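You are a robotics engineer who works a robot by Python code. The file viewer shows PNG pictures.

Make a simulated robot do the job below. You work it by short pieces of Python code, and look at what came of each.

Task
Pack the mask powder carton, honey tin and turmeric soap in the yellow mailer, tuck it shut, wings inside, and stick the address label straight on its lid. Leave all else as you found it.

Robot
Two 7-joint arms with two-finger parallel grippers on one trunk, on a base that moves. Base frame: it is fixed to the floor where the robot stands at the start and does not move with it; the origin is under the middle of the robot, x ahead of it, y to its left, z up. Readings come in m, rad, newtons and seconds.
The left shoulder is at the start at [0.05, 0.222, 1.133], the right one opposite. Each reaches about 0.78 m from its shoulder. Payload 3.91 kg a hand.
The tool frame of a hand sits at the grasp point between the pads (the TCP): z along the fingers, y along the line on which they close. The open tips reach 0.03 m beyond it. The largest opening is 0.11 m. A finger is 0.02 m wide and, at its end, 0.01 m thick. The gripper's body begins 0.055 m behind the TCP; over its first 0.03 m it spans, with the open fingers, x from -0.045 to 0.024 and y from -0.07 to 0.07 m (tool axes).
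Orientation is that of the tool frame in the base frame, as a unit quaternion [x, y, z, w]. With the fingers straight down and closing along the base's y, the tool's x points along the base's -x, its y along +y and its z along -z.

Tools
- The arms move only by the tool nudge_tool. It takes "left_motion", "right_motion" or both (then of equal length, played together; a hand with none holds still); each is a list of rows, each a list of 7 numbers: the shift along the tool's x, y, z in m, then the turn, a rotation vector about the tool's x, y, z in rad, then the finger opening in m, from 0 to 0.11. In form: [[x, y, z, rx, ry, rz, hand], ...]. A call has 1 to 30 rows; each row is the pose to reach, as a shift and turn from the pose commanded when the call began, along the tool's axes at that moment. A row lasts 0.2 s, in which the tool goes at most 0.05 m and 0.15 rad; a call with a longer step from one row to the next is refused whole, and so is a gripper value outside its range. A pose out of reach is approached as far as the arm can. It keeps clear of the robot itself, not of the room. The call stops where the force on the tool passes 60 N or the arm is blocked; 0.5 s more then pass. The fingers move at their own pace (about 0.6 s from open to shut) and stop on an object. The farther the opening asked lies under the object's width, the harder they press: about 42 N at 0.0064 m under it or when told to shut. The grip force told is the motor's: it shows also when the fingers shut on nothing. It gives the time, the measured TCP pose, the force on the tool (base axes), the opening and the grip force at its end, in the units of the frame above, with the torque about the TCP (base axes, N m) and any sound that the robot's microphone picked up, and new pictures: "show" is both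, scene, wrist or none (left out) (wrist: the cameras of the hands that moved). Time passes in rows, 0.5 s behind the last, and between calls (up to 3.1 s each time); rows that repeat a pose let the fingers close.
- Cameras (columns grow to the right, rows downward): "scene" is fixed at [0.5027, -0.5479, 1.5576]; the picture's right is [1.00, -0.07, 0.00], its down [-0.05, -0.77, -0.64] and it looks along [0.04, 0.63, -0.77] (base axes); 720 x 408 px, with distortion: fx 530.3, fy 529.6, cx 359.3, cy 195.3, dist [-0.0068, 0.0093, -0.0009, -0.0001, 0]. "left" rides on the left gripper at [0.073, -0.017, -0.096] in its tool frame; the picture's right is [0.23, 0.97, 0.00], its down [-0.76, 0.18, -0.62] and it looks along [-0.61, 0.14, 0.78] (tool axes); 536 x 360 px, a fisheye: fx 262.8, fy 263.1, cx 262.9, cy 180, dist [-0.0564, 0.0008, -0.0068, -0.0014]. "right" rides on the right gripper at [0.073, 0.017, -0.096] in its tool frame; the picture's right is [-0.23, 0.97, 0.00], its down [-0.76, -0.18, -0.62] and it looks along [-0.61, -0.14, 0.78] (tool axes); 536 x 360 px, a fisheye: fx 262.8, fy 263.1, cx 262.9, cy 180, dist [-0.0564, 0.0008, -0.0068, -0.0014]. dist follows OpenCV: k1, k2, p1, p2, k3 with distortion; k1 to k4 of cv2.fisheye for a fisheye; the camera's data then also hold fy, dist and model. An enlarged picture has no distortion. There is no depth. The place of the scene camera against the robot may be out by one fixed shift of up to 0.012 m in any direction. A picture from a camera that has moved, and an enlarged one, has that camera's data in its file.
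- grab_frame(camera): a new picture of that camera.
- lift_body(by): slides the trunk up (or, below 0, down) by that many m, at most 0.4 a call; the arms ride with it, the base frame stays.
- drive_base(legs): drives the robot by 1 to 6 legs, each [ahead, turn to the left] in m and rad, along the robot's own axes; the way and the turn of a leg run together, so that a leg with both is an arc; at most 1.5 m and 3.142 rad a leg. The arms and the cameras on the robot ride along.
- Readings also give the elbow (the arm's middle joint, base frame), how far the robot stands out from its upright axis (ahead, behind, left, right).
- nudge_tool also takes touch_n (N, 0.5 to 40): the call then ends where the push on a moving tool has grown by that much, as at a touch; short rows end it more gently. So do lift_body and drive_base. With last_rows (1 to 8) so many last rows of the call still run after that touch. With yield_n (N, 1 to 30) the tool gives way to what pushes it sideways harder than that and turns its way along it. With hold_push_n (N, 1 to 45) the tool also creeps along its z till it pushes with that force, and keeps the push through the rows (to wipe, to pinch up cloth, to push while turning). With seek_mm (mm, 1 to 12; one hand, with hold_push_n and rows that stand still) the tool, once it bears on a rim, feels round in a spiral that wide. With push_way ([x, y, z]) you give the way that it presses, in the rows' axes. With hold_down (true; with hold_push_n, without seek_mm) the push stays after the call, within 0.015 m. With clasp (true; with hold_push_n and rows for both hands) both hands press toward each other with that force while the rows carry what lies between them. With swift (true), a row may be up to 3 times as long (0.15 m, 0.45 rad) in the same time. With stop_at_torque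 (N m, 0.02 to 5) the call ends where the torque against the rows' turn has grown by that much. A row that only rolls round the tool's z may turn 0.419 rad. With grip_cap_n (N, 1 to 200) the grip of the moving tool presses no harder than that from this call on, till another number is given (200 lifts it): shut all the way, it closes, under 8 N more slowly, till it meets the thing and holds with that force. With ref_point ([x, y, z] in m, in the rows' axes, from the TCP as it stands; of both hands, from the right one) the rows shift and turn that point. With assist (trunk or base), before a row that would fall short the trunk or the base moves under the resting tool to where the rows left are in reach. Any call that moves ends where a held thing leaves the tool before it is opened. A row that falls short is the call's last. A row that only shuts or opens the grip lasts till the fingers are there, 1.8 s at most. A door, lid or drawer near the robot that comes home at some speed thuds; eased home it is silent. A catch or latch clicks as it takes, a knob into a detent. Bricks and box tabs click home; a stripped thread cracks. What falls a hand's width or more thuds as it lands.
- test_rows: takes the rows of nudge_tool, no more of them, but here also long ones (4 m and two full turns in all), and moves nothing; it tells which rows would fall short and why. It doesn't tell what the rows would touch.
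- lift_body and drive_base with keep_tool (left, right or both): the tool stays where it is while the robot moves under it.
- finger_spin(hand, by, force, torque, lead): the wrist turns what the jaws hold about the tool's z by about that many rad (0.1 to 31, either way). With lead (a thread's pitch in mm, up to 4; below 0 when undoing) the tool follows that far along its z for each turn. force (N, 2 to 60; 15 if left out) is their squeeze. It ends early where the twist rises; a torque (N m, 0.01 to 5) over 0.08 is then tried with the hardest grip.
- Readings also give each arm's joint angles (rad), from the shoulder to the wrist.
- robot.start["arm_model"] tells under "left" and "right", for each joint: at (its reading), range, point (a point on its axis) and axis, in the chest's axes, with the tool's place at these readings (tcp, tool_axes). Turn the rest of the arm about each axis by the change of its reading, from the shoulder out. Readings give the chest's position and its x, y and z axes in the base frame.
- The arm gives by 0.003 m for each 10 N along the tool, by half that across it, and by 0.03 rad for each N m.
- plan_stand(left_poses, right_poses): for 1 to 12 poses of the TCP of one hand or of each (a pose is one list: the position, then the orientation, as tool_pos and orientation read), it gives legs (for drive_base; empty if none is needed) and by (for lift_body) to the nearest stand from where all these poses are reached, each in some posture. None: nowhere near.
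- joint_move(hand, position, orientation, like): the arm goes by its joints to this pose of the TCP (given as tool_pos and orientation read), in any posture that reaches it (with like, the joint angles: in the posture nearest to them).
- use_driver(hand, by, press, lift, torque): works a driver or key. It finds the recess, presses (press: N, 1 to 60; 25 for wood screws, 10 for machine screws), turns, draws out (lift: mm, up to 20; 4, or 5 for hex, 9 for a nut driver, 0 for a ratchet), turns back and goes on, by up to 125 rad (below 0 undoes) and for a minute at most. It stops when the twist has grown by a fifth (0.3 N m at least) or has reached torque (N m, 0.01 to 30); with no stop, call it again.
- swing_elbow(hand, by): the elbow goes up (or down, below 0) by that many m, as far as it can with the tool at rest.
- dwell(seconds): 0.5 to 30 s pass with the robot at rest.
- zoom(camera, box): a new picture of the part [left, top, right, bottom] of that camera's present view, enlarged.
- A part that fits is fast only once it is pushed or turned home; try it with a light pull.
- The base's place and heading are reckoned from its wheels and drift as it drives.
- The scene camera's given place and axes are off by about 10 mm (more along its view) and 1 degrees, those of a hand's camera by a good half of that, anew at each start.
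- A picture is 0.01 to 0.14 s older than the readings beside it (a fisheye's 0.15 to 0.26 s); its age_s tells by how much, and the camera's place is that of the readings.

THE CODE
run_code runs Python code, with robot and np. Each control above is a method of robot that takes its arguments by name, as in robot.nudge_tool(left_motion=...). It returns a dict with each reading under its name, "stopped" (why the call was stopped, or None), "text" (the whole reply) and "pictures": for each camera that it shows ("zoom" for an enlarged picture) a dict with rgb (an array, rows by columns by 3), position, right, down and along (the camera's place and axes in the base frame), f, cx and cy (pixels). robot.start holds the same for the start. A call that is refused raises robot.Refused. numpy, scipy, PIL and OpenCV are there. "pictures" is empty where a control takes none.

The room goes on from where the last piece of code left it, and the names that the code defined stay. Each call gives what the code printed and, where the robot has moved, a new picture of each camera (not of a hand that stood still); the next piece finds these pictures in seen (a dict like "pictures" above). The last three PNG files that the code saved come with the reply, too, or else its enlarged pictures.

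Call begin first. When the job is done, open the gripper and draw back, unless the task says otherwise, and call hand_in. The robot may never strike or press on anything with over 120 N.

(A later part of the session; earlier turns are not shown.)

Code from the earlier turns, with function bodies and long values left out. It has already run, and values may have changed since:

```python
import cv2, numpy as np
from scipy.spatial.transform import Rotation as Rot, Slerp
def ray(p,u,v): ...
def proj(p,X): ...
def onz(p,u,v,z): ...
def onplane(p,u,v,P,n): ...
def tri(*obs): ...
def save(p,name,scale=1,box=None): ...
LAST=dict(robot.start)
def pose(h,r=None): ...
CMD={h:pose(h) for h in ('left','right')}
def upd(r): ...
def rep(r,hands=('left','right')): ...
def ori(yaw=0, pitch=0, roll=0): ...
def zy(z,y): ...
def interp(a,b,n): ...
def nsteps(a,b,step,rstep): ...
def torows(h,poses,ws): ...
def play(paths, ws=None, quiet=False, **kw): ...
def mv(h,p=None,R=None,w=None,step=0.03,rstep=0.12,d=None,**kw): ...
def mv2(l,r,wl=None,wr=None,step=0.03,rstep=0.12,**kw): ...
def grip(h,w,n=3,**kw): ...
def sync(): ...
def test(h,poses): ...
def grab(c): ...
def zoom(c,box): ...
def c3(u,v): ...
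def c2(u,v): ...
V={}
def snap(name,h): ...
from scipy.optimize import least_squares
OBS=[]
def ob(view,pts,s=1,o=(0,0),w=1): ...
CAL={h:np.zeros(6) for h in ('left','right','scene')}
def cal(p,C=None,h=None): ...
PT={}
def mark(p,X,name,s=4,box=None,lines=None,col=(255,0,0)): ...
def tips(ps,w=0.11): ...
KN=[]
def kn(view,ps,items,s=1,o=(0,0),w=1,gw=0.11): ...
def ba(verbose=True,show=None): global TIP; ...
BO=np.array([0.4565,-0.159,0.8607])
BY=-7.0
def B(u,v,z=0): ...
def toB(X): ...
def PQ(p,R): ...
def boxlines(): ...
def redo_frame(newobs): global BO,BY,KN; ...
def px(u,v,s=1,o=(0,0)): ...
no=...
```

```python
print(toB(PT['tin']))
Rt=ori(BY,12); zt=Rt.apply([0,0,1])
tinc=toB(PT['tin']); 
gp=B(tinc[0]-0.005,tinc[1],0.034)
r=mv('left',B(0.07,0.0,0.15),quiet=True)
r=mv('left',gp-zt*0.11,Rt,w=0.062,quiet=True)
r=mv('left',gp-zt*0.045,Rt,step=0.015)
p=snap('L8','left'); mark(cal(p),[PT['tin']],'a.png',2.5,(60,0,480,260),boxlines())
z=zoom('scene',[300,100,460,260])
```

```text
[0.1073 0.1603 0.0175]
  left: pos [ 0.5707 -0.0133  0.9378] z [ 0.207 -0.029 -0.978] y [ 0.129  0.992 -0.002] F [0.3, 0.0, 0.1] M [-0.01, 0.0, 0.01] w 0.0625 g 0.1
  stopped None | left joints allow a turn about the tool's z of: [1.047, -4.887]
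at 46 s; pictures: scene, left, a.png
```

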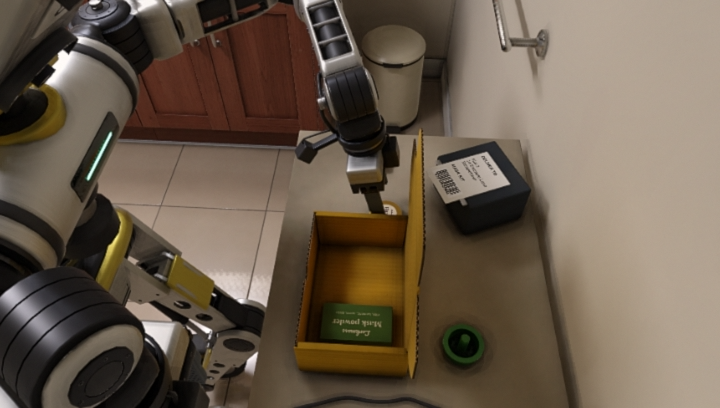

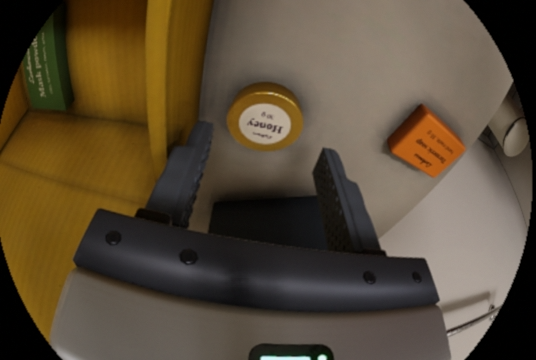

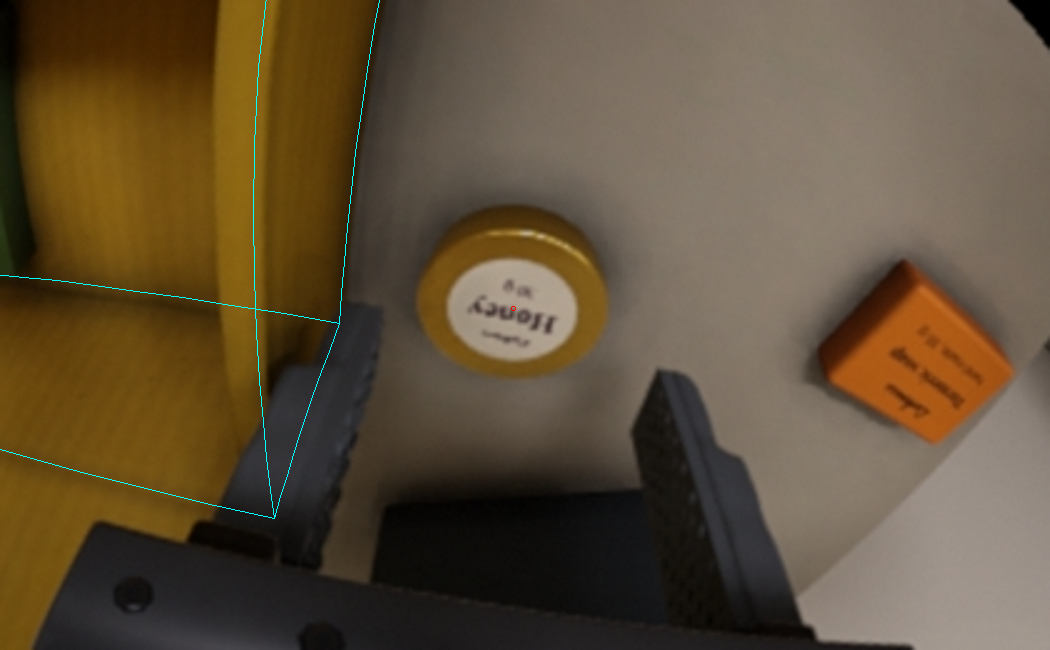

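```python
pc=cal(p); print('dia',np.linalg.norm(onz(pc,*px(417,300,2.5,(60,0)),0.876)-onz(pc,*px(608,312,2.5,(60,0)),0.876)))
gp=B(tinc[0]-0.005,tinc[1]+0.001,0.034)
r=mv('left',gp,w=0.059,step=0.005,touch_n=2)
if not r['bad']:
    r=grip('left',0.0,n=6,grip_cap_n=15)
    z=zoom('scene',[300,120,460,260])
```

```text
dia 0.05414141479997827
  left: pos [ 0.5796 -0.0136  0.8954] z [ 0.207 -0.029 -0.978] y [ 0.129  0.992 -0.002] F [0.4, 0.5, 0.2] M [0.0, -0.02, -0.01] w 0.0584 g 0.0
  stopped None | left joints allow a turn about the tool's z of: [1.047, -5.236]
  left: pos [ 0.5795 -0.0134  0.8954] z [ 0.207 -0.029 -0.978] y [ 0.129  0.992 -0.002] F [0.4, 0.0, 0.2] M [0.01, -0.01, -0.02] w 0.053 g 12.1
  stopped None | left joints allow a turn about the tool's z of: [1.047, -5.236]
at 50 s; pictures: scene, left, 078_zoom.png
```

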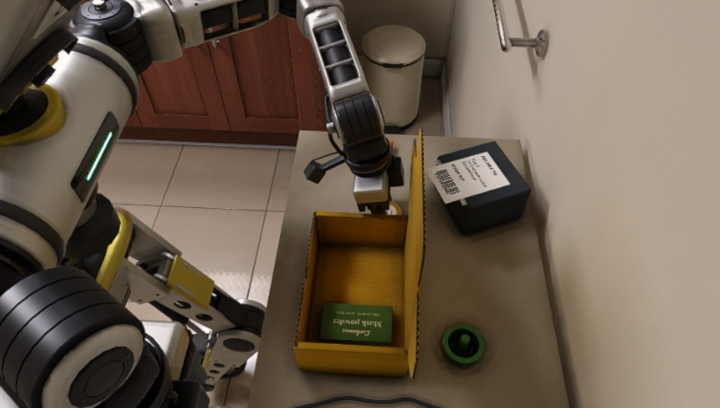

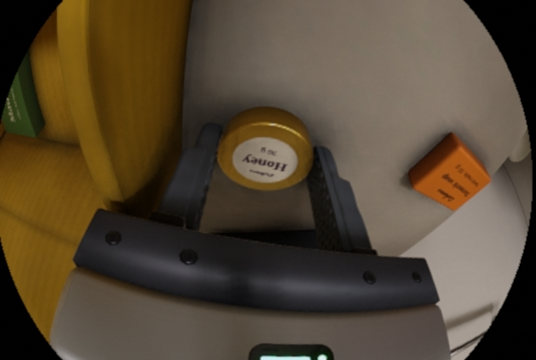

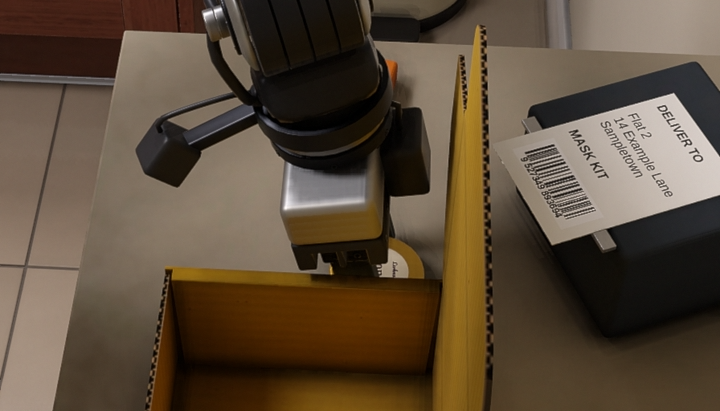

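```python
r=mv('left',gp-zt*0.105,step=0.02,quiet=True)
r=mv('left',B(0.047,0.042,0.137),quiet=True)
r=mv('left',B(0.047,0.042,0.05),step=0.015,quiet=True)
r=mv('left',B(0.047,0.042,0.030),step=0.002,touch_n=2.5,quiet=True); print(toB(pose('left')[0]))
if toB(pose('left')[0])[2]<0.042:
    r=grip('left',0.064,n=4,quiet=True)
    r=mv('left',B(0.047,0.042,0.15),step=0.02)
    snap('L9','left'); mark(cal(V['L9']),None,'a.png',2.5,(30,0,450,260),boxlines())
```

```text
left: pos [ 0.5098 -0.1251  0.8979] z [ 0.209 -0.029 -0.977] y [ 0.129  0.992 -0.002] F [-0.2, 0.4, 0.2] M [0.01, 0.01, -0.02] w 0.053 g 12.5
  stopped stopped in row 8 (left hand): the force on the tool changed by as much as was asked; the commanded pose now lies on the row's line, as far along as the tool got | left joints allow a turn about the tool's z of: [1.571, -4.887] / stopped in row 8 (left hand): the force on the tool changed by as much as was asked; the commanded pose now lies on the row's line, as far along as the tool got
[0.0462 0.0432 0.0372]
  left: pos [ 0.5105 -0.1267  1.011 ] z [ 0.209 -0.029 -0.977] y [ 0.129  0.992 -0.002] F [0.1, 1.0, 0.4] M [0.0, -0.02, 0.01] w 0.064 g 0.1
  stopped None | left joints allow a turn about the tool's z of: [1.396, -4.538]
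at 60 s; pictures: scene, left, a.png
```

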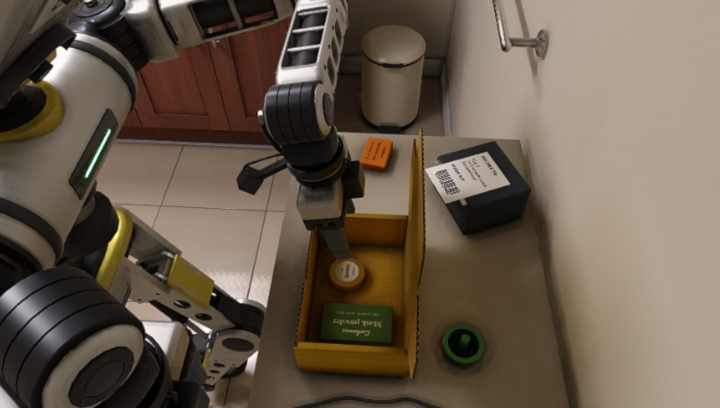

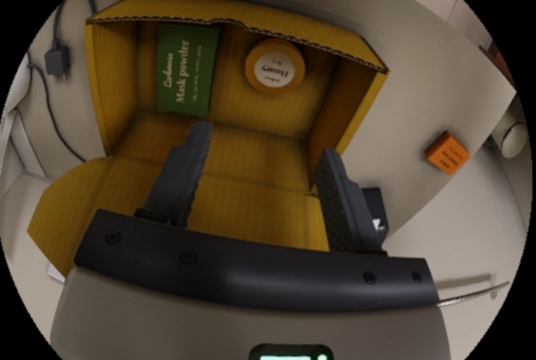

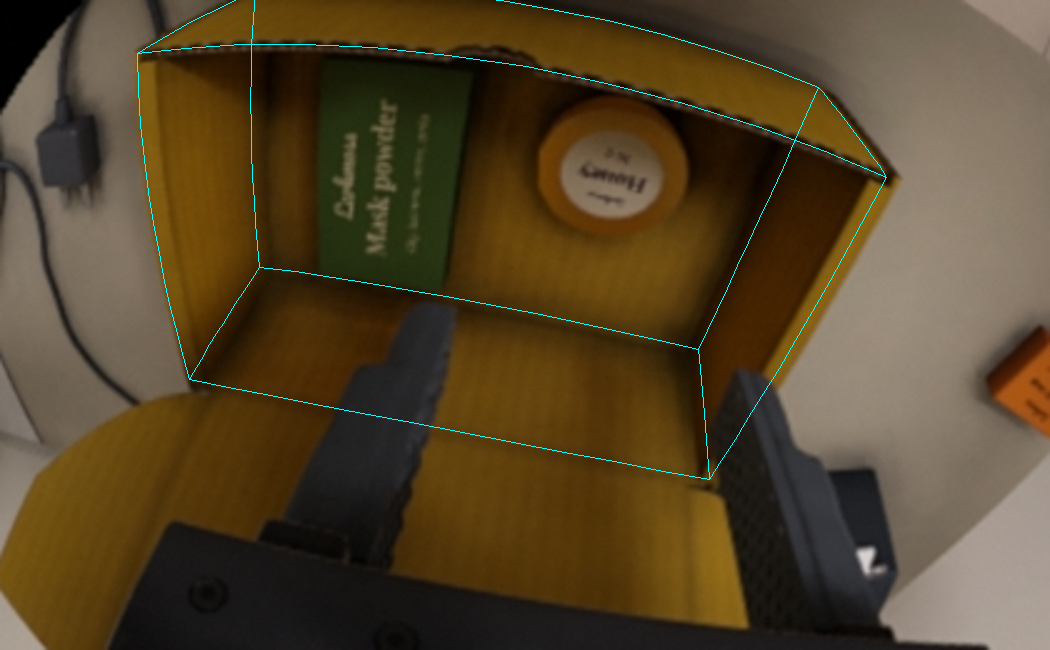

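```python
sc=np.mean([PT[n] for n in ('sA','sB','sC','sD')],0); dv=(PT['sA']+PT['sB']-PT['sC']-PT['sD'])/2
syaw=np.degrees(np.arctan2(dv[1],dv[0]))-90; print(sc,np.linalg.norm(dv),syaw)
Rs=ori(syaw,12); zs_=Rs.apply([0,0,1])
gp=np.array([sc[0],sc[1],0.8607+0.034])-Rot.from_euler('z',syaw,degrees=True).apply([0.005,0,0])
r=mv('left',gp-zs_*0.12,Rs,w=0.09,quiet=True)
r=mv('left',gp-zs_*0.04,Rs,step=0.02)
p=snap('L10','left'); mark(cal(p),[PT[n] for n in ('sA','sB','sC','sD')],'a.png',2.5,(30,0,450,260))
```

```text
[0.5832 0.1248 0.876 ] 0.06843329529091516 -17.992856240002467
  left: pos [0.5692 0.1303 0.9337] z [ 0.194 -0.058 -0.979] y [0.304 0.953 0.003] F [-0.6, 0.7, 0.0] M [-0.01, -0.01, -0.01] w 0.0899 g 0.0
  stopped None | left joints allow a turn about the tool's z of: [0.524, -5.411]
at 63 s; pictures: scene, left, a.png
```

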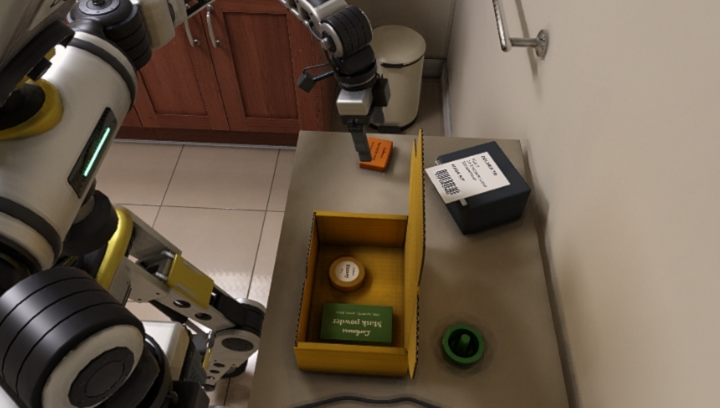

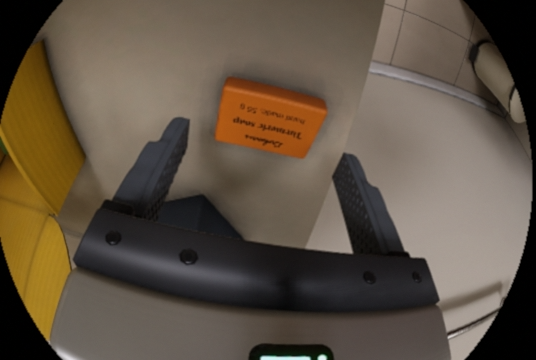

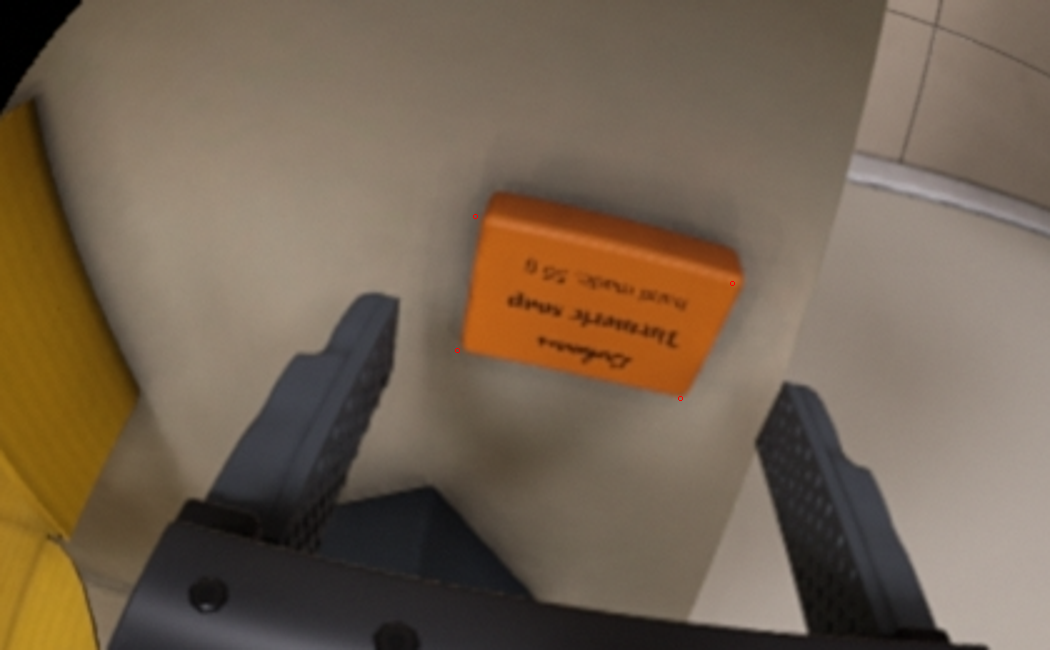

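```python
gp=gp+[0.0006,0.0018,0]
r=mv('left',gp,step=0.006,touch_n=2.5,quiet=True)
if not r['bad']:
    r=grip('left',0.0,n=6,grip_cap_n=15)
    r=mv('left',d=[-0.02,0,0.12],step=0.025,quiet=True)
    r=mv('left',B(0.075,0.2,0.155),Rt,quiet=True)
    r=mv('left',B(0.075,0.043,0.14),Rt,quiet=True)
    r=mv('left',B(0.098,0.043,0.085),Rt,step=0.015)
    p=snap('L11','left'); mark(cal(p),None,'a.png',2.5,(30,0,450,260),boxlines())
    z=zoom('scene',[280,170,460,380])
```

```text
left: pos [0.5786 0.1297 0.8959] z [ 0.197 -0.057 -0.979] y [0.301 0.953 0.005] F [0.1, -0.2, 0.2] M [-0.01, 0.0, -0.01] w 0.0694 g 12.9
  stopped None | left joints allow a turn about the tool's z of: [0.524, -5.411]
  left: pos [ 0.5614 -0.1319  0.9436] z [ 0.2  -0.02 -0.98] y [0.122 0.993 0.004] F [0.3, 1.2, -0.8] M [-0.02, -0.03, 0.0] w 0.0694 g 12.8
  stopped None | left joints allow a turn about the tool's z of: [1.222, -4.887]
at 74 s; pictures: scene, left, a.png
```

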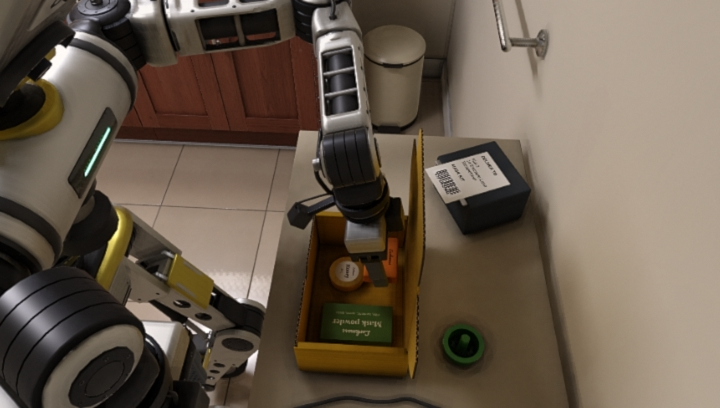

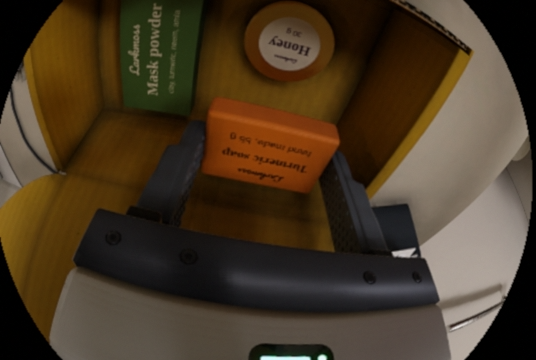

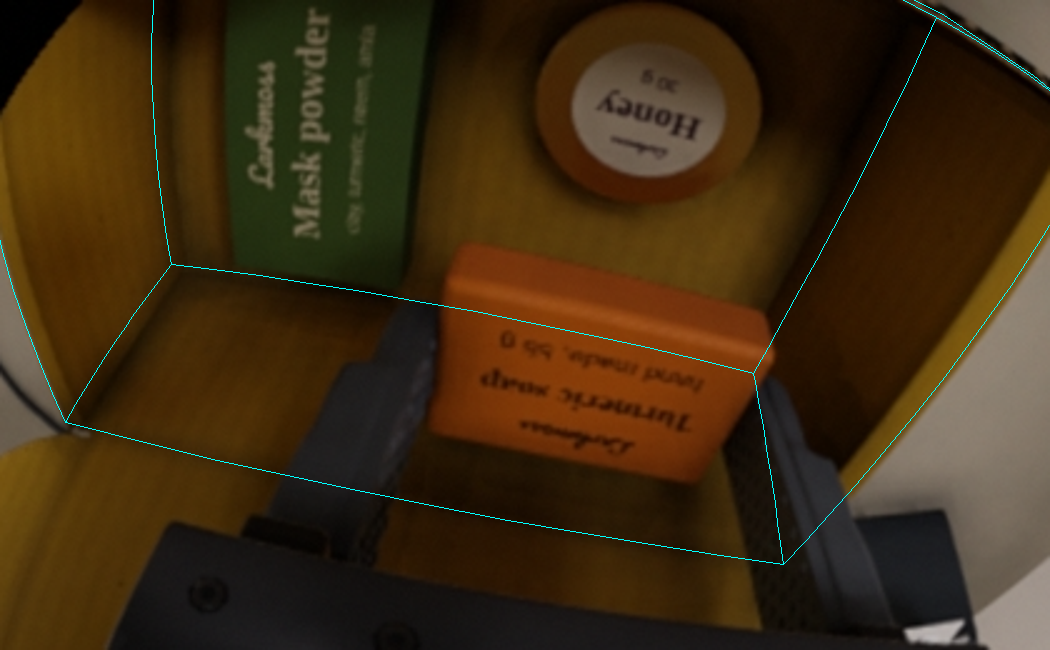

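```python
r=mv('left',B(0.103,0.042,0.05),step=0.005,touch_n=2.5,quiet=True)
if not r['bad']:
  r=mv('left',B(0.103,0.042,0.030),step=0.002,touch_n=2.5,quiet=True); print(toB(pose('left')[0]))
  if toB(pose('left')[0])[2]<0.042:
    r=grip('left',0.076,n=4,quiet=True)
    r=mv('left',B(0.10,0.042,0.065),step=0.01,quiet=True)
    r=mv('left',B(0.04,0.03,0.17),step=0.02)
    snap('L12','left'); save(V['L12'],'a.png',3,(30,0,430,260))
```

```text
left: pos [ 0.5663 -0.1332  0.8976] z [ 0.202 -0.02  -0.979] y [0.12  0.993 0.004] F [0.5, 0.4, 1.1] M [-0.02, -0.03, 0.01] w 0.0694 g 12.3
  stopped stopped in row 8 (left hand): the force on the tool changed by as much as was asked; the commanded pose now lies on the row's line, as far along as the tool got | left joints allow a turn about the tool's z of: [1.222, -5.061] / stopped in row 8 (left hand): the force on the tool changed by as much as was asked; the commanded pose now lies on the row's line, as far along as the tool got
[0.1032 0.0421 0.0369]
  left: pos [ 0.5035 -0.1369  1.0326] z [ 0.202 -0.02  -0.979] y [0.122 0.993 0.004] F [0.6, -0.2, 0.6] M [-0.02, 0.0, -0.02] w 0.0763 g 0.0
  stopped None | left joints allow a turn about the tool's z of: [1.396, -4.538]
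at 82 s; pictures: scene, left, a.png
```

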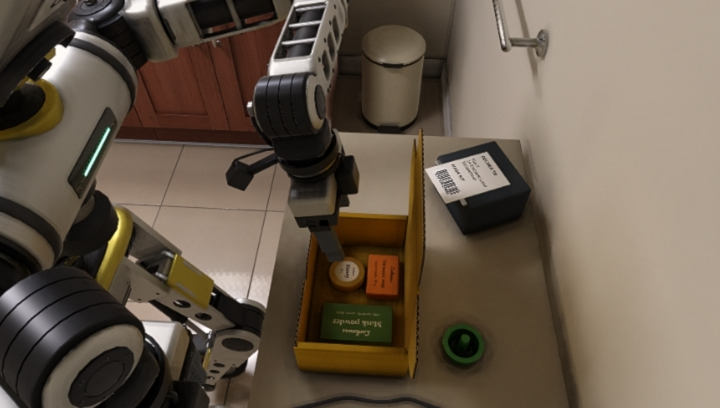

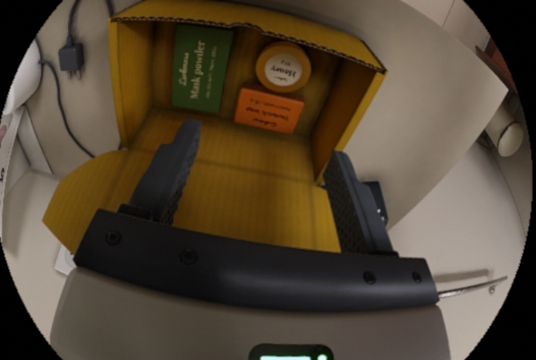

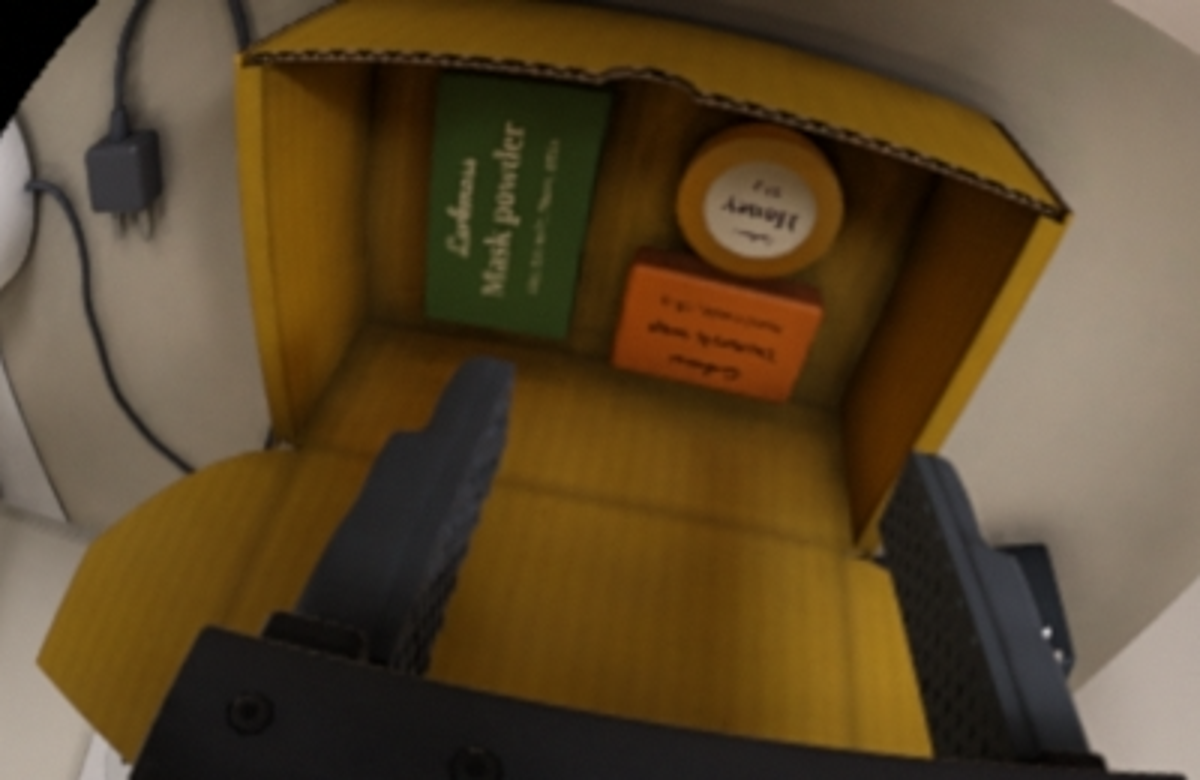

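```python
r=mv('left',B(0.02,0.2,0.22),ori(BY-25,30),w=0.11,quiet=True); snap('L13','left')
r=mv('right',B(0.02,-0.04,0.25),ori(BY+10,40),quiet=True); snap('R7','right')
save(V['L13'],'a.png',3,(20,0,400,260)); save(V['R7'],'b.png',3,(90,0,470,260))
```

```text
at 86 s; pictures: scene, right, left, a.png, b.png
```

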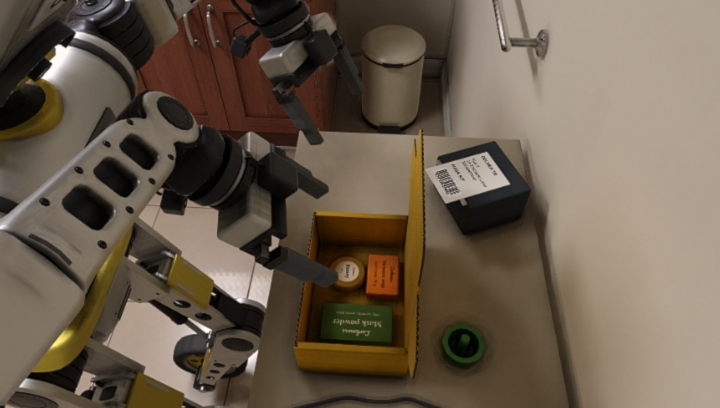

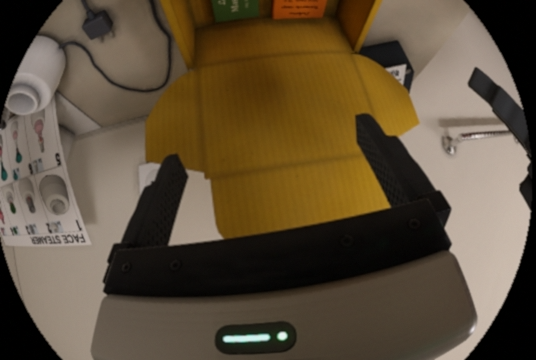

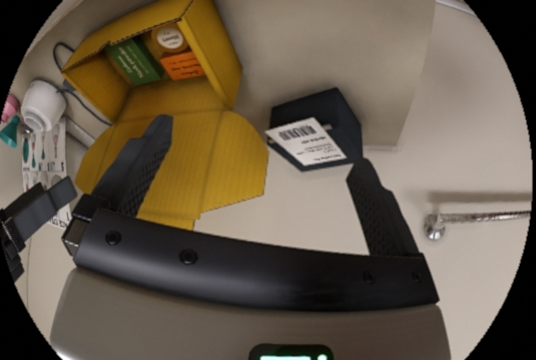

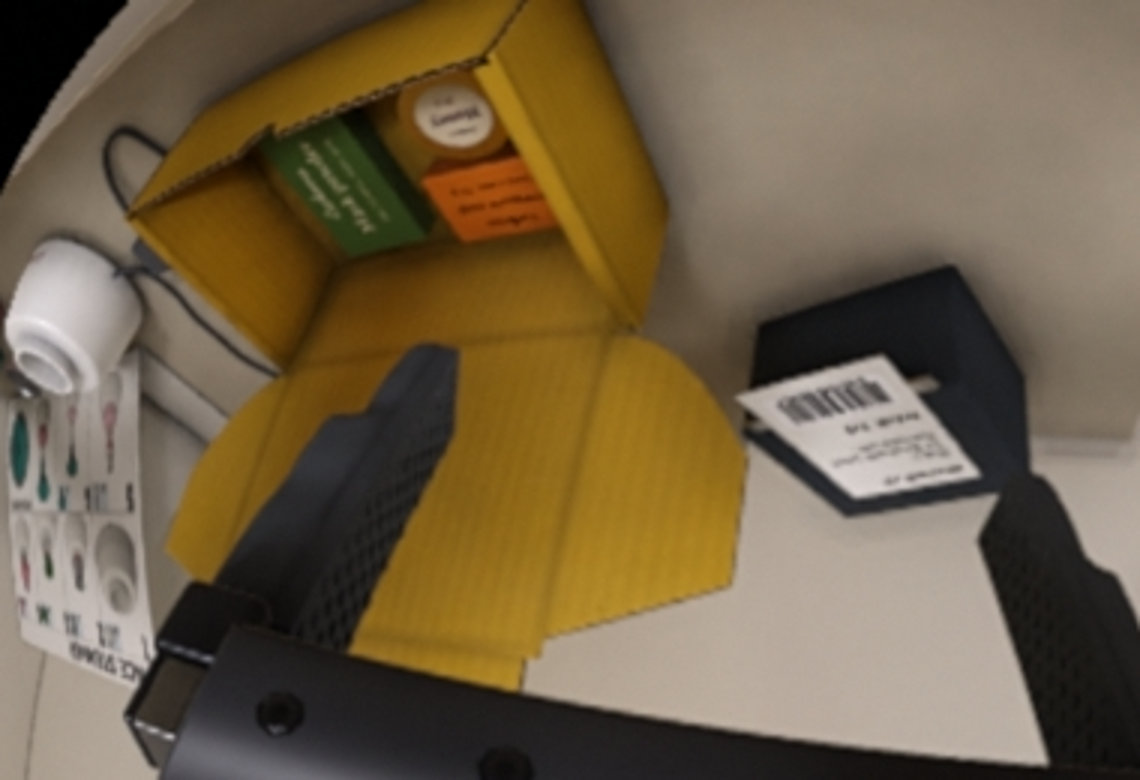

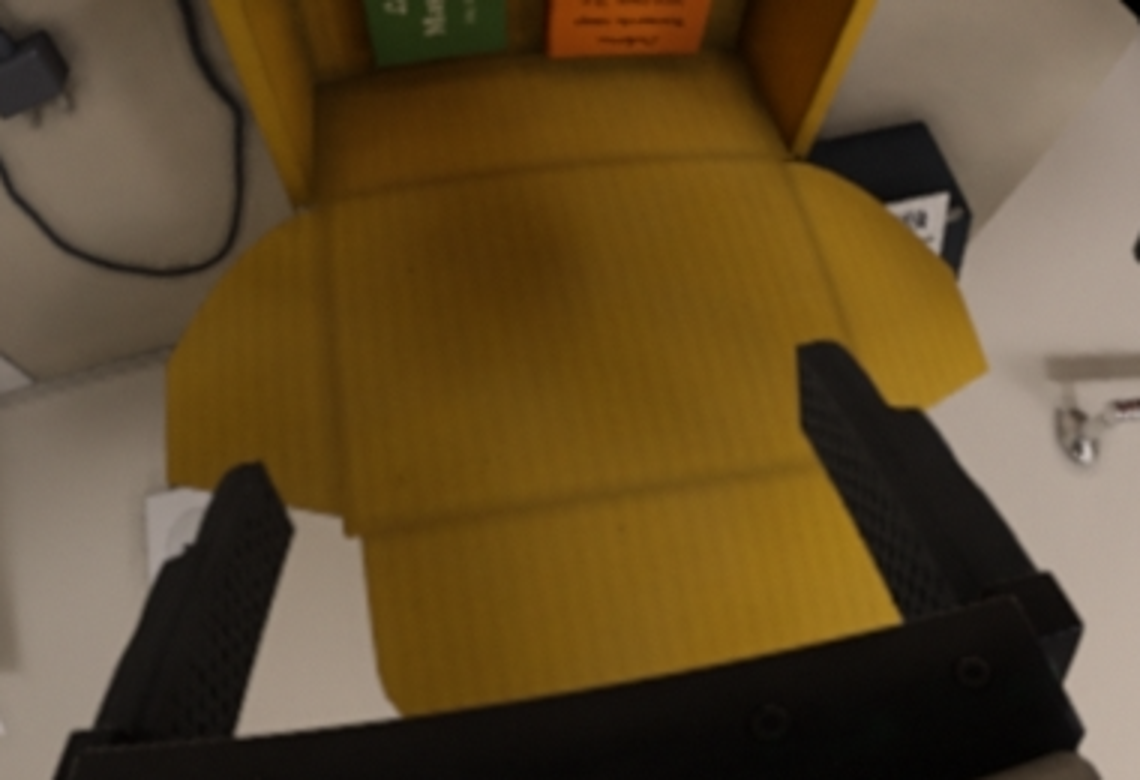

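```python
ob('L12',dict(bFL=(1073,212),bFR=(240,55),hR=(295,449),hL=(850,558),wRt=(37,661),n1=(603,76),n2=(697,92)),3,(30,0))
ob('L9',dict(bFL=(900,177),bFR=(138,53),hR=(208,394),hL=(690,488),n1=(449,54),n2=(538,65)),2.5,(30,0))
ob('L7',dict(bFL=(960,247),bFR=(260,6)),2.5,(80,0))
ob('L13',dict(bFL=(492,58),bFR=(128,214),hL=(613,333),wLt=(731,586),wLl=(748,450),wRt=(166,548),lidL=(541,656),lA=(884,354),lB=(736,397),lC=(853,498),lD=(981,476)),3,(20,0))
ob('R7',dict(hL=(787,162),hR=(325,206),wLt=(989,369),wLl=(953,270),wRt=(168,484),wRl=(167,365),lidR=(346,536),lA=(949,192)),3,(90,0))
ob('L6',dict(bFL=(596,297),lidL=(260,945),hL=(443,649)),4)
ob('R6',dict(bFL=(683,172),bFR=(153,231),wLt=(832,616),lidL=(769,718)),4,(290,50))
ob('Z2',dict(lA=(171,150),lB=(243,268),lC=(464,202),lD=(384,91)),w=0.4)
ob('L1',dict(lB=(299,373)),2)
OBS[:]=[o for o in OBS if not(o[0]=='zr' and o[1]=='tc') and not (o[0] in('R1','R3') and o[1] in('hL','hR'))]
ba(show=[])
for n in ('bFL','bFR','n1','n2','hL','hR','lidL','lidR','wLt','wLl','wRt','wRl','lA','lB','lC','lD','tc'): print(n,toB(PT[n]))
```

```text
{'left': array([-0.0016,  0.0002, -0.0075, -0.0079, -0.0053, -0.0125]), 'right': array([-0.0035,  0.001 , -0.0115, -0.0099,  0.0068,  0.0126]), 'scene': array([ 0.005 , -0.0068, -0.0141,  0.0036, -0.0003, -0.0056])} TIP [0.0281 0.0093 0.0008] rms 0.8393745371245669 k 1.2708105592914194
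  big ('L2', 'sD') [0.5595 1.6744]
  big ('L0', 'sD') [-0.8334 -1.9836]
  big ('R1', 'mB') [-1.7187 -0.3543]
  big ('R2', 'wLl') [ 0.4036 -1.6792]
  big ('Z3', 'mC') [-1.5656  0.2992]
  big ('L9', 'bFL') [-1.7067  0.1554]
  big ('L13', 'bFL') [-0.9587 -1.4255]
  big ('L13', 'wLt') [ 0.2998 -1.4924]
  big ('L1', 'lB') [-11.4315  -0.2755]
bFL [-0.0004  0.1089  0.079 ]
bFR [ 0.0002 -0.1075  0.078 ]
n1 [-0.0003 -0.0093  0.0807]
n2 [0.0003 0.012  0.0768]
hL [0.1411 0.0991 0.0836]
hR [ 0.1365 -0.0943  0.0869]
lidL [0.1433 0.0976 0.2179]
lidR [ 0.1424 -0.0962  0.2182]
wLt [0.1429 0.1628 0.1875]
wLl [0.141  0.1629 0.1407]
wRt [ 0.1436 -0.1626  0.1871]
wRl [ 0.1437 -0.1622  0.141 ]
lA [0.1684 0.2077 0.0779]
lB [0.1998 0.138  0.078 ]
lC [0.3026 0.1816 0.0802]
lD [0.2725 0.2521 0.0796]
tc [-0.0623  0.364   0.0012]
at 86 s; pictures: none, as the robot has not moved
```

```python
BO=B(0,0.0005,0); BH=0.079
HU,HZ,LL,WV=0.142,0.080,0.137,0.0955
for a in [(340,602),(520,570),(700,532)]: print('flap top',toB(onplane(cal(V['R2']),*c3(*a),B(0.144,0,0),B(1,0,0)-B(0,0,0))))
for a in [(690,87),(730,110),(770,145),(810,182)]: print('wing edge',toB(onplane(cal(V['R2']),*c3(*a),B(0.142,0,0),B(1,0,0)-B(0,0,0))))
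X,e=tri((cal(V['R3']),*c2(238,285)),(cal(V['R4']),218,190),(cal(V['R6']),158,186)); print('steamer top',toB(X),e)
FL=0.058
def lidfr(th):
    t=np.radians(th); return np.array([-np.cos(t),0,np.sin(t)]),np.array([-np.sin(t),0,-np.cos(t)])  # along lid, inward normal
def lidpt(th,s,v=0,n=0):
    a,m=lidfr(th); return np.array([HU,v,HZ])+a*s+m*n
def wingpt(th,sg,ph,s,t,off=0):
    a,m=lidfr(th); p=np.radians(ph); e=np.array([0,sg,0.])
    return lidpt(th,s,sg*WV)+t*(e*np.cos(p)+m*np.sin(p))+off*(e*np.sin(p)-m*np.cos(p))
def flappt(th,ps,t,v=0,off=0):
    a,m=lidfr(th); p=np.radians(ps)
    return lidpt(th,LL,v)+t*(a*np.cos(p)+m*np.sin(p))+off*(a*np.sin(p)-m*np.cos(p))
WOUT=[(0.003,0),(0.007,0.016),(0.018,0.032),(0.037,0.051),(0.061,0.067),(0.107,0.067),(0.131,0)]
def lidlines(th,pl,pr,ps):
    L=[]; c=[lidpt(th,0,WV),lidpt(th,LL,WV),lidpt(th,LL,-WV),lidpt(th,0,-WV)]; L+=[(c[i],c[(i+1)%4]) for i in range(4)]
    for sg,ph in ((1,pl),(-1,pr)):
        c=[wingpt(th,sg,ph,s,t) for s,t in WOUT]; L+=list(zip(c[:-1],c[1:]))
    c=[flappt(th,ps,0,.092),flappt(th,ps,FL-.012,.092),flappt(th,ps,FL,.08),flappt(th,ps,FL,-.08),flappt(th,ps,FL-.012,-.092),flappt(th,ps,0,-.092)]; L+=list(zip(c[:-1],c[1:]))
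    return [(B(*a),B(*b)) for a,b in L]
def cloud(th,pl,pr,ps):
    P=[np.linspace(a,b,15) for a,b in lidlines(th,pl,pr,ps)+boxlines()]
    P.append([B(*lidpt(th,s,v)) for s in np.linspace(0,LL,12) for v in np.linspace(-WV,WV,16)])
    P.append([B(*flappt(th,ps,t,v)) for t in np.linspace(0,FL,6) for v in np.linspace(-.09,.09,16)])
    return np.vstack(P)
def gboxes(h,w):
    cy=-0.02 if h=='left' else 0.02
    return dict(body=([-.024,-.07,-.10],[.024,.07,-.055]),block=([-.048,-.025,-.115],[-.024,.025,-.068]),flange=([-.038,-.038,-.14],[.038,.038,-.10]),wrist=([-.045,-.045,-.235],[.045,.045,-.14]),cam=([.06,cy-.02,-.13],[.105,cy+.02,-.082]),brk=([.03,-.02,-.14],[.07,.02,-.105]),
      f1=([-.01,w/2,-.055],[.01,w/2+.016,.003]),f2=([-.01,-w/2-.016,-.055],[.01,-w/2,.003]),t1=([-.01,w/2,0],[.01,w/2+.01,.029]),t2=([-.01,-w/2-.01,0],[.01,-w/2,.029]))
def clear(h,ps,C,w=0,skip=('t1','t2','f1','f2')):
    Q=ps[1].inv().apply(C-ps[0]); out={}
    for k,(lo,hi) in gboxes(h,w).items():
        if k in skip: continue
        d=np.maximum(np.array(lo)-Q,Q-np.array(hi)); out[k]=float((np.linalg.norm(np.maximum(d,0),axis=1)+np.minimum(d.max(1),0)).min())
    k=min(out,key=out.get); return k,round(out[k],3)
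def Bd(u,v,z): return Rot.from_euler('z',BY,degrees=True).apply([u,v,z])
def attip(X,R,back=0.022): return (B(*X)-R.apply([0,0,back]),R)
def wpose(sg,ph,th=90.5,s=0.078,t=0.048,off=0.012):
    k=np.clip(ph/130,0,1)
    R=ori(BY,20*k,-sg*35)
    return attip(wingpt(th,sg,ph,s,t,off),R)
for ph in (-15,0,30,60,90,110,130,145):
    print(ph,toB(wpose(1,ph)[0]),clear('left',wpose(1,ph),cloud(90.5,ph,ph,0)),clear('left',wpose(1,ph),cloud(90.5,ph,ph,0),skip=('t1','t2')))
test('left',[(B(0.1,0.24,0.22),wpose(1,0)[1]),(B(0.17,0.24,0.2),wpose(1,0)[1])]+[wpose(1,ph) for ph in (-15,0,30,60,90,110,130,145)])
test('right',[(B(0.05,-0.2,0.25),wpose(-1,0)[1]),(B(0.17,-0.24,0.2),wpose(-1,0)[1])]+[wpose(-1,ph) for ph in (-15,0,30,60,90,110,130,145)])
mark(cal(V['R7']),None,'a.png',2.5,(90,0,470,260),lidlines(90.5,0,0,0)+boxlines())
```

```text
flap top [ 0.144  -0.0774  0.285 ]
flap top [ 0.144  -0.0032  0.2865]
flap top [0.144  0.0722 0.2861]
wing edge [0.142  0.1168 0.0891]
wing edge [0.142  0.1325 0.103 ]
wing edge [0.142  0.1465 0.1226]
wing edge [0.142  0.1608 0.1425]
steamer top [ 0.0718 -0.3693  0.0747] [0.0053, 0.0015, 0.0058]
-15 [0.1667 0.1514 0.1758] ('body', 0.034) ('f1', -0.004)
0 [0.1547 0.1561 0.1759] ('body', 0.038) ('f2', 0.002)
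30 [0.1276 0.1557 0.1761] ('body', 0.038) ('f2', 0.003)
60 [0.1042 0.1425 0.1761] ('body', 0.038) ('f2', 0.006)
90 [0.0904 0.1201 0.1759] ('body', 0.05) ('f2', 0.01)
110 [0.0882 0.103  0.1757] ('block', 0.042) ('f2', 0.013)
130 [0.092  0.0865 0.1753] ('block', 0.033) ('f2', 0.013)
145 [0.0992 0.0757 0.1753] ('block', 0.023) ('f2', 0.013)
every row is in reach
every row is in reach
at 86 s; pictures: scene, a.png
```

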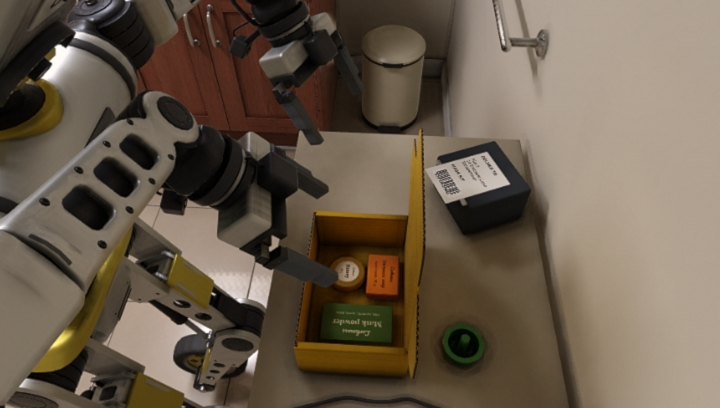

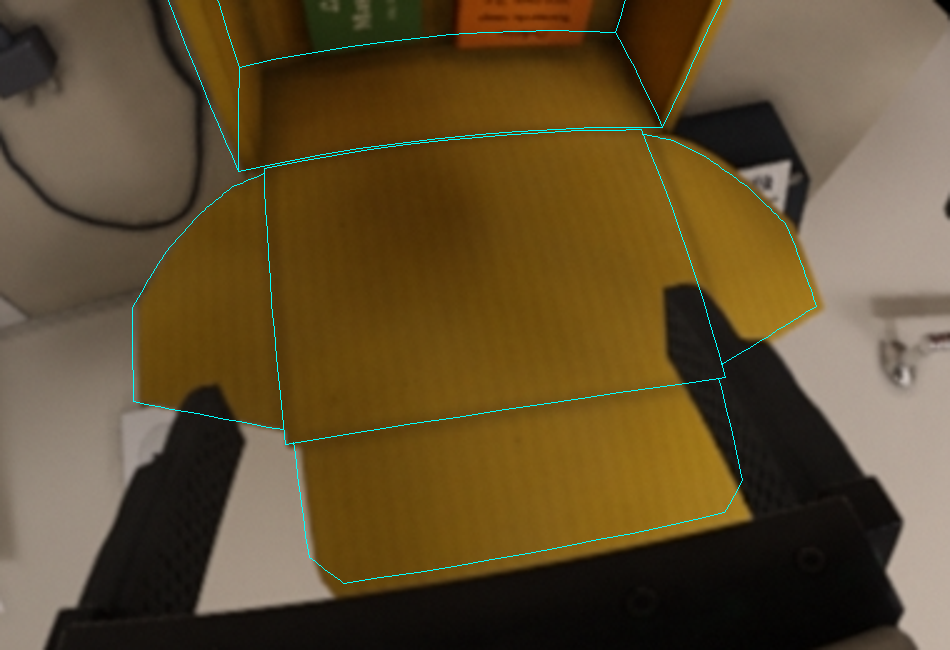

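```python
FL=0.068
RL,RR=wpose(1,0)[1],wpose(-1,0)[1]
r=mv2((B(0.05,0.23,0.23),RL),(B(0.04,-0.22,0.25),RR),0.0,0.0,quiet=True,grip_cap_n=10)
r=mv2((B(0.175,0.215,0.215),RL),(B(0.175,-0.215,0.215),RR),quiet=True)
r=mv2(wpose(1,-18),wpose(-1,-18),step=0.015)
print(toB(LAST['left_elbow']),toB(LAST['right_elbow']))
```

```text
left: pos [ 0.6448 -0.0355  1.0373] z [-0.07  -0.567 -0.82 ] y [ 0.102  0.814 -0.572] F [0.3, -0.7, -0.4] M [0.03, -0.02, 0.0] w 0.0261 g 0.1
  right: pos [ 0.6098 -0.3315  1.0375] z [ 0.067  0.571 -0.818] y [0.1   0.812 0.575] F [-0.8, -0.6, 0.2] M [0.0, 0.01, 0.0] w 0.0261 g 0.0
  stopped None | left joints allow a turn about the tool's z of: [0.524, -5.934] / right joints allow a turn about the tool's z of: [5.934, -0.349]
[-0.0552  0.4307  0.2845] [-0.0786 -0.4016  0.3509]
at 92 s; pictures: scene, right, left
```

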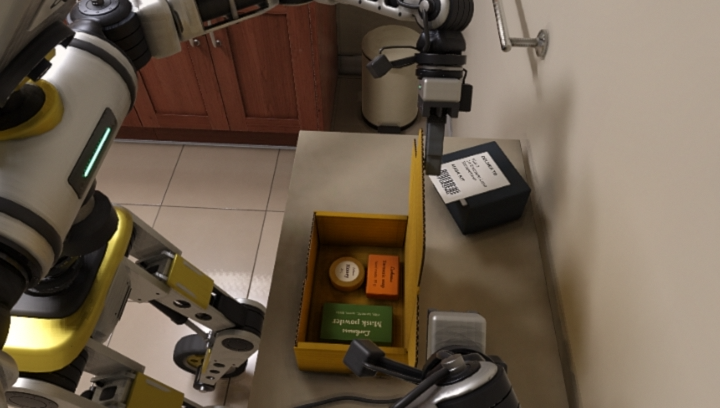

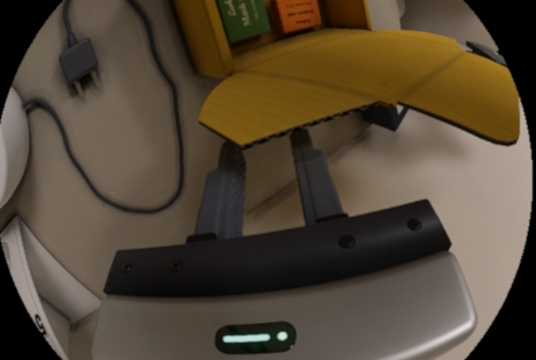

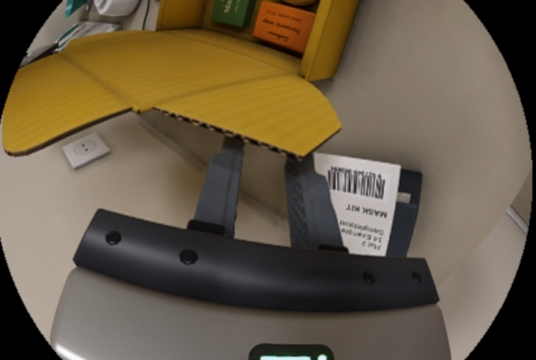

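```python
r=play({h:[CMD[h]]*4 for h in CMD},{'left':0.0,'right':0.0},grip_cap_n=200)
def sweep(phs,**kw):
    k={a:kw.pop(a) for a in ('th','s','t','off') if a in kw}
    return play({'left':[wpose(1,p,**k) for p in phs],'right':[wpose(-1,p,**k) for p in phs]},**kw)
if LAST['left_gripper_width']<0.003 and LAST['right_gripper_width']<0.003:
    r=sweep(np.arange(-13,46,5))
    z=zoom('scene',[280,120,480,390])
```

```text
left: pos [ 0.6458 -0.0336  1.0378] z [-0.071 -0.567 -0.82 ] y [ 0.101  0.814 -0.572] F [-0.2, 0.9, -1.1] M [0.0, 0.0, -0.03] w 0.0 g 8.3
  right: pos [ 0.6097 -0.3313  1.0372] z [ 0.072  0.571 -0.818] y [0.095 0.813 0.575] F [0.2, -0.2, 0.4] M [-0.01, 0.01, 0.01] w 0.0001 g 8.1
  stopped None | left joints allow a turn about the tool's z of: [0.524, -5.934] / right joints allow a turn about the tool's z of: [5.934, -0.349]
  left: pos [ 0.5936 -0.0256  1.0373] z [ 0.02  -0.581 -0.814] y [ 0.167  0.804 -0.57 ] F [-0.3, -1.2, 0.3] M [-0.01, -0.02, 0.02] w 0.0 g 8.2
  right: pos [ 0.559  -0.3263  1.037 ] z [ 0.161  0.565 -0.809] y [0.033 0.817 0.576] F [0.5, -0.6, 0.0] M [0.01, -0.01, -0.02] w 0.0001 g 7.5
  stopped None | left joints allow a turn about the tool's z of: [0.698, -5.76] / right joints allow a turn about the tool's z of: [5.76, -0.524]
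at 97 s; pictures: scene, right, left, 122_zoom.png
```

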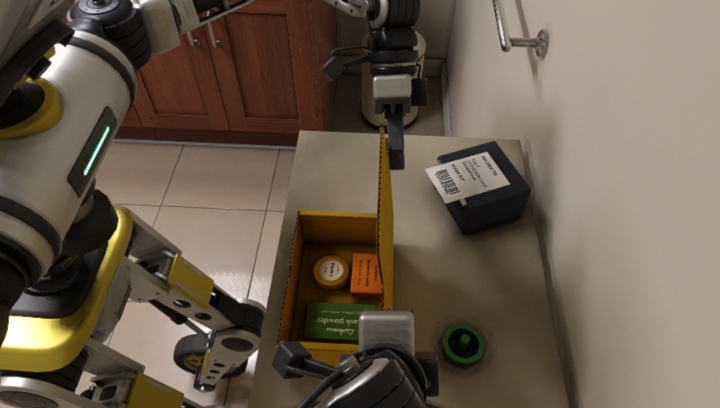

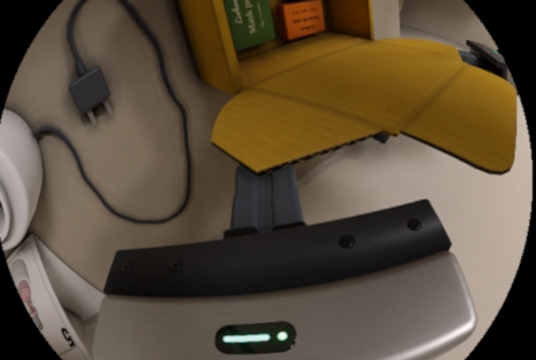

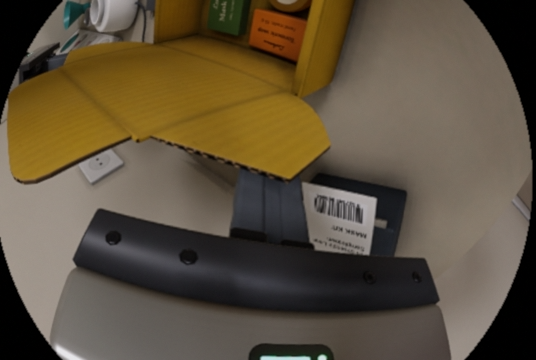

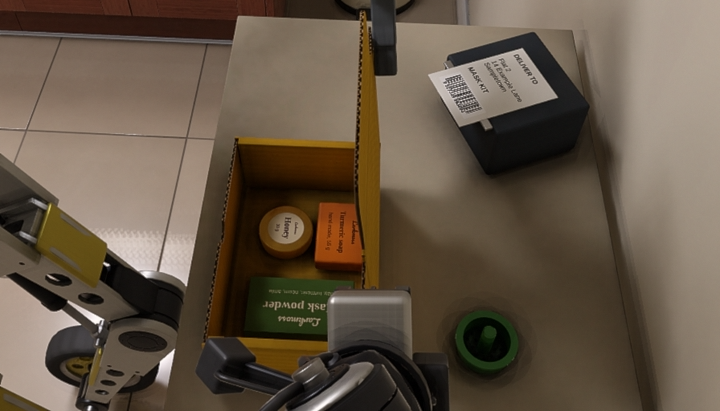

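```python
snap('L14','left'); snap('R8','right'); s1=zoom('scene',[270,115,450,385]); s1['hand']='scene'; V['s1']=s1
r=sweep(np.arange(37,0,-6))
snap('L15','left'); snap('R9','right'); s2=zoom('scene',[270,115,450,385]); s2['hand']='scene'; V['s2']=s2
save(V['L14'],'a.png',3,(0,0,380,220)); save(V['L15'],'b.png',3,(0,0,380,220)); save(s2,'c.png',2,(180,0,540,411))
```

```text
left: pos [ 0.6306 -0.0258  1.0383] z [-0.068 -0.569 -0.82 ] y [ 0.108  0.812 -0.573] F [0.0, 0.5, 0.0] M [0.0, 0.01, 0.02] w 0.0 g 8.2
  right: pos [ 0.5925 -0.3342  1.0371] z [ 0.074  0.572 -0.817] y [0.096 0.811 0.577] F [1.2, -0.3, -0.8] M [0.02, -0.01, 0.03] w 0.0001 g 8.4
  stopped None | left joints allow a turn about the tool's z of: [0.524, -5.934] / right joints allow a turn about the tool's z of: [5.934, -0.349]
at 99 s; pictures: scene, right, left, a.png, b.png, c.png
```

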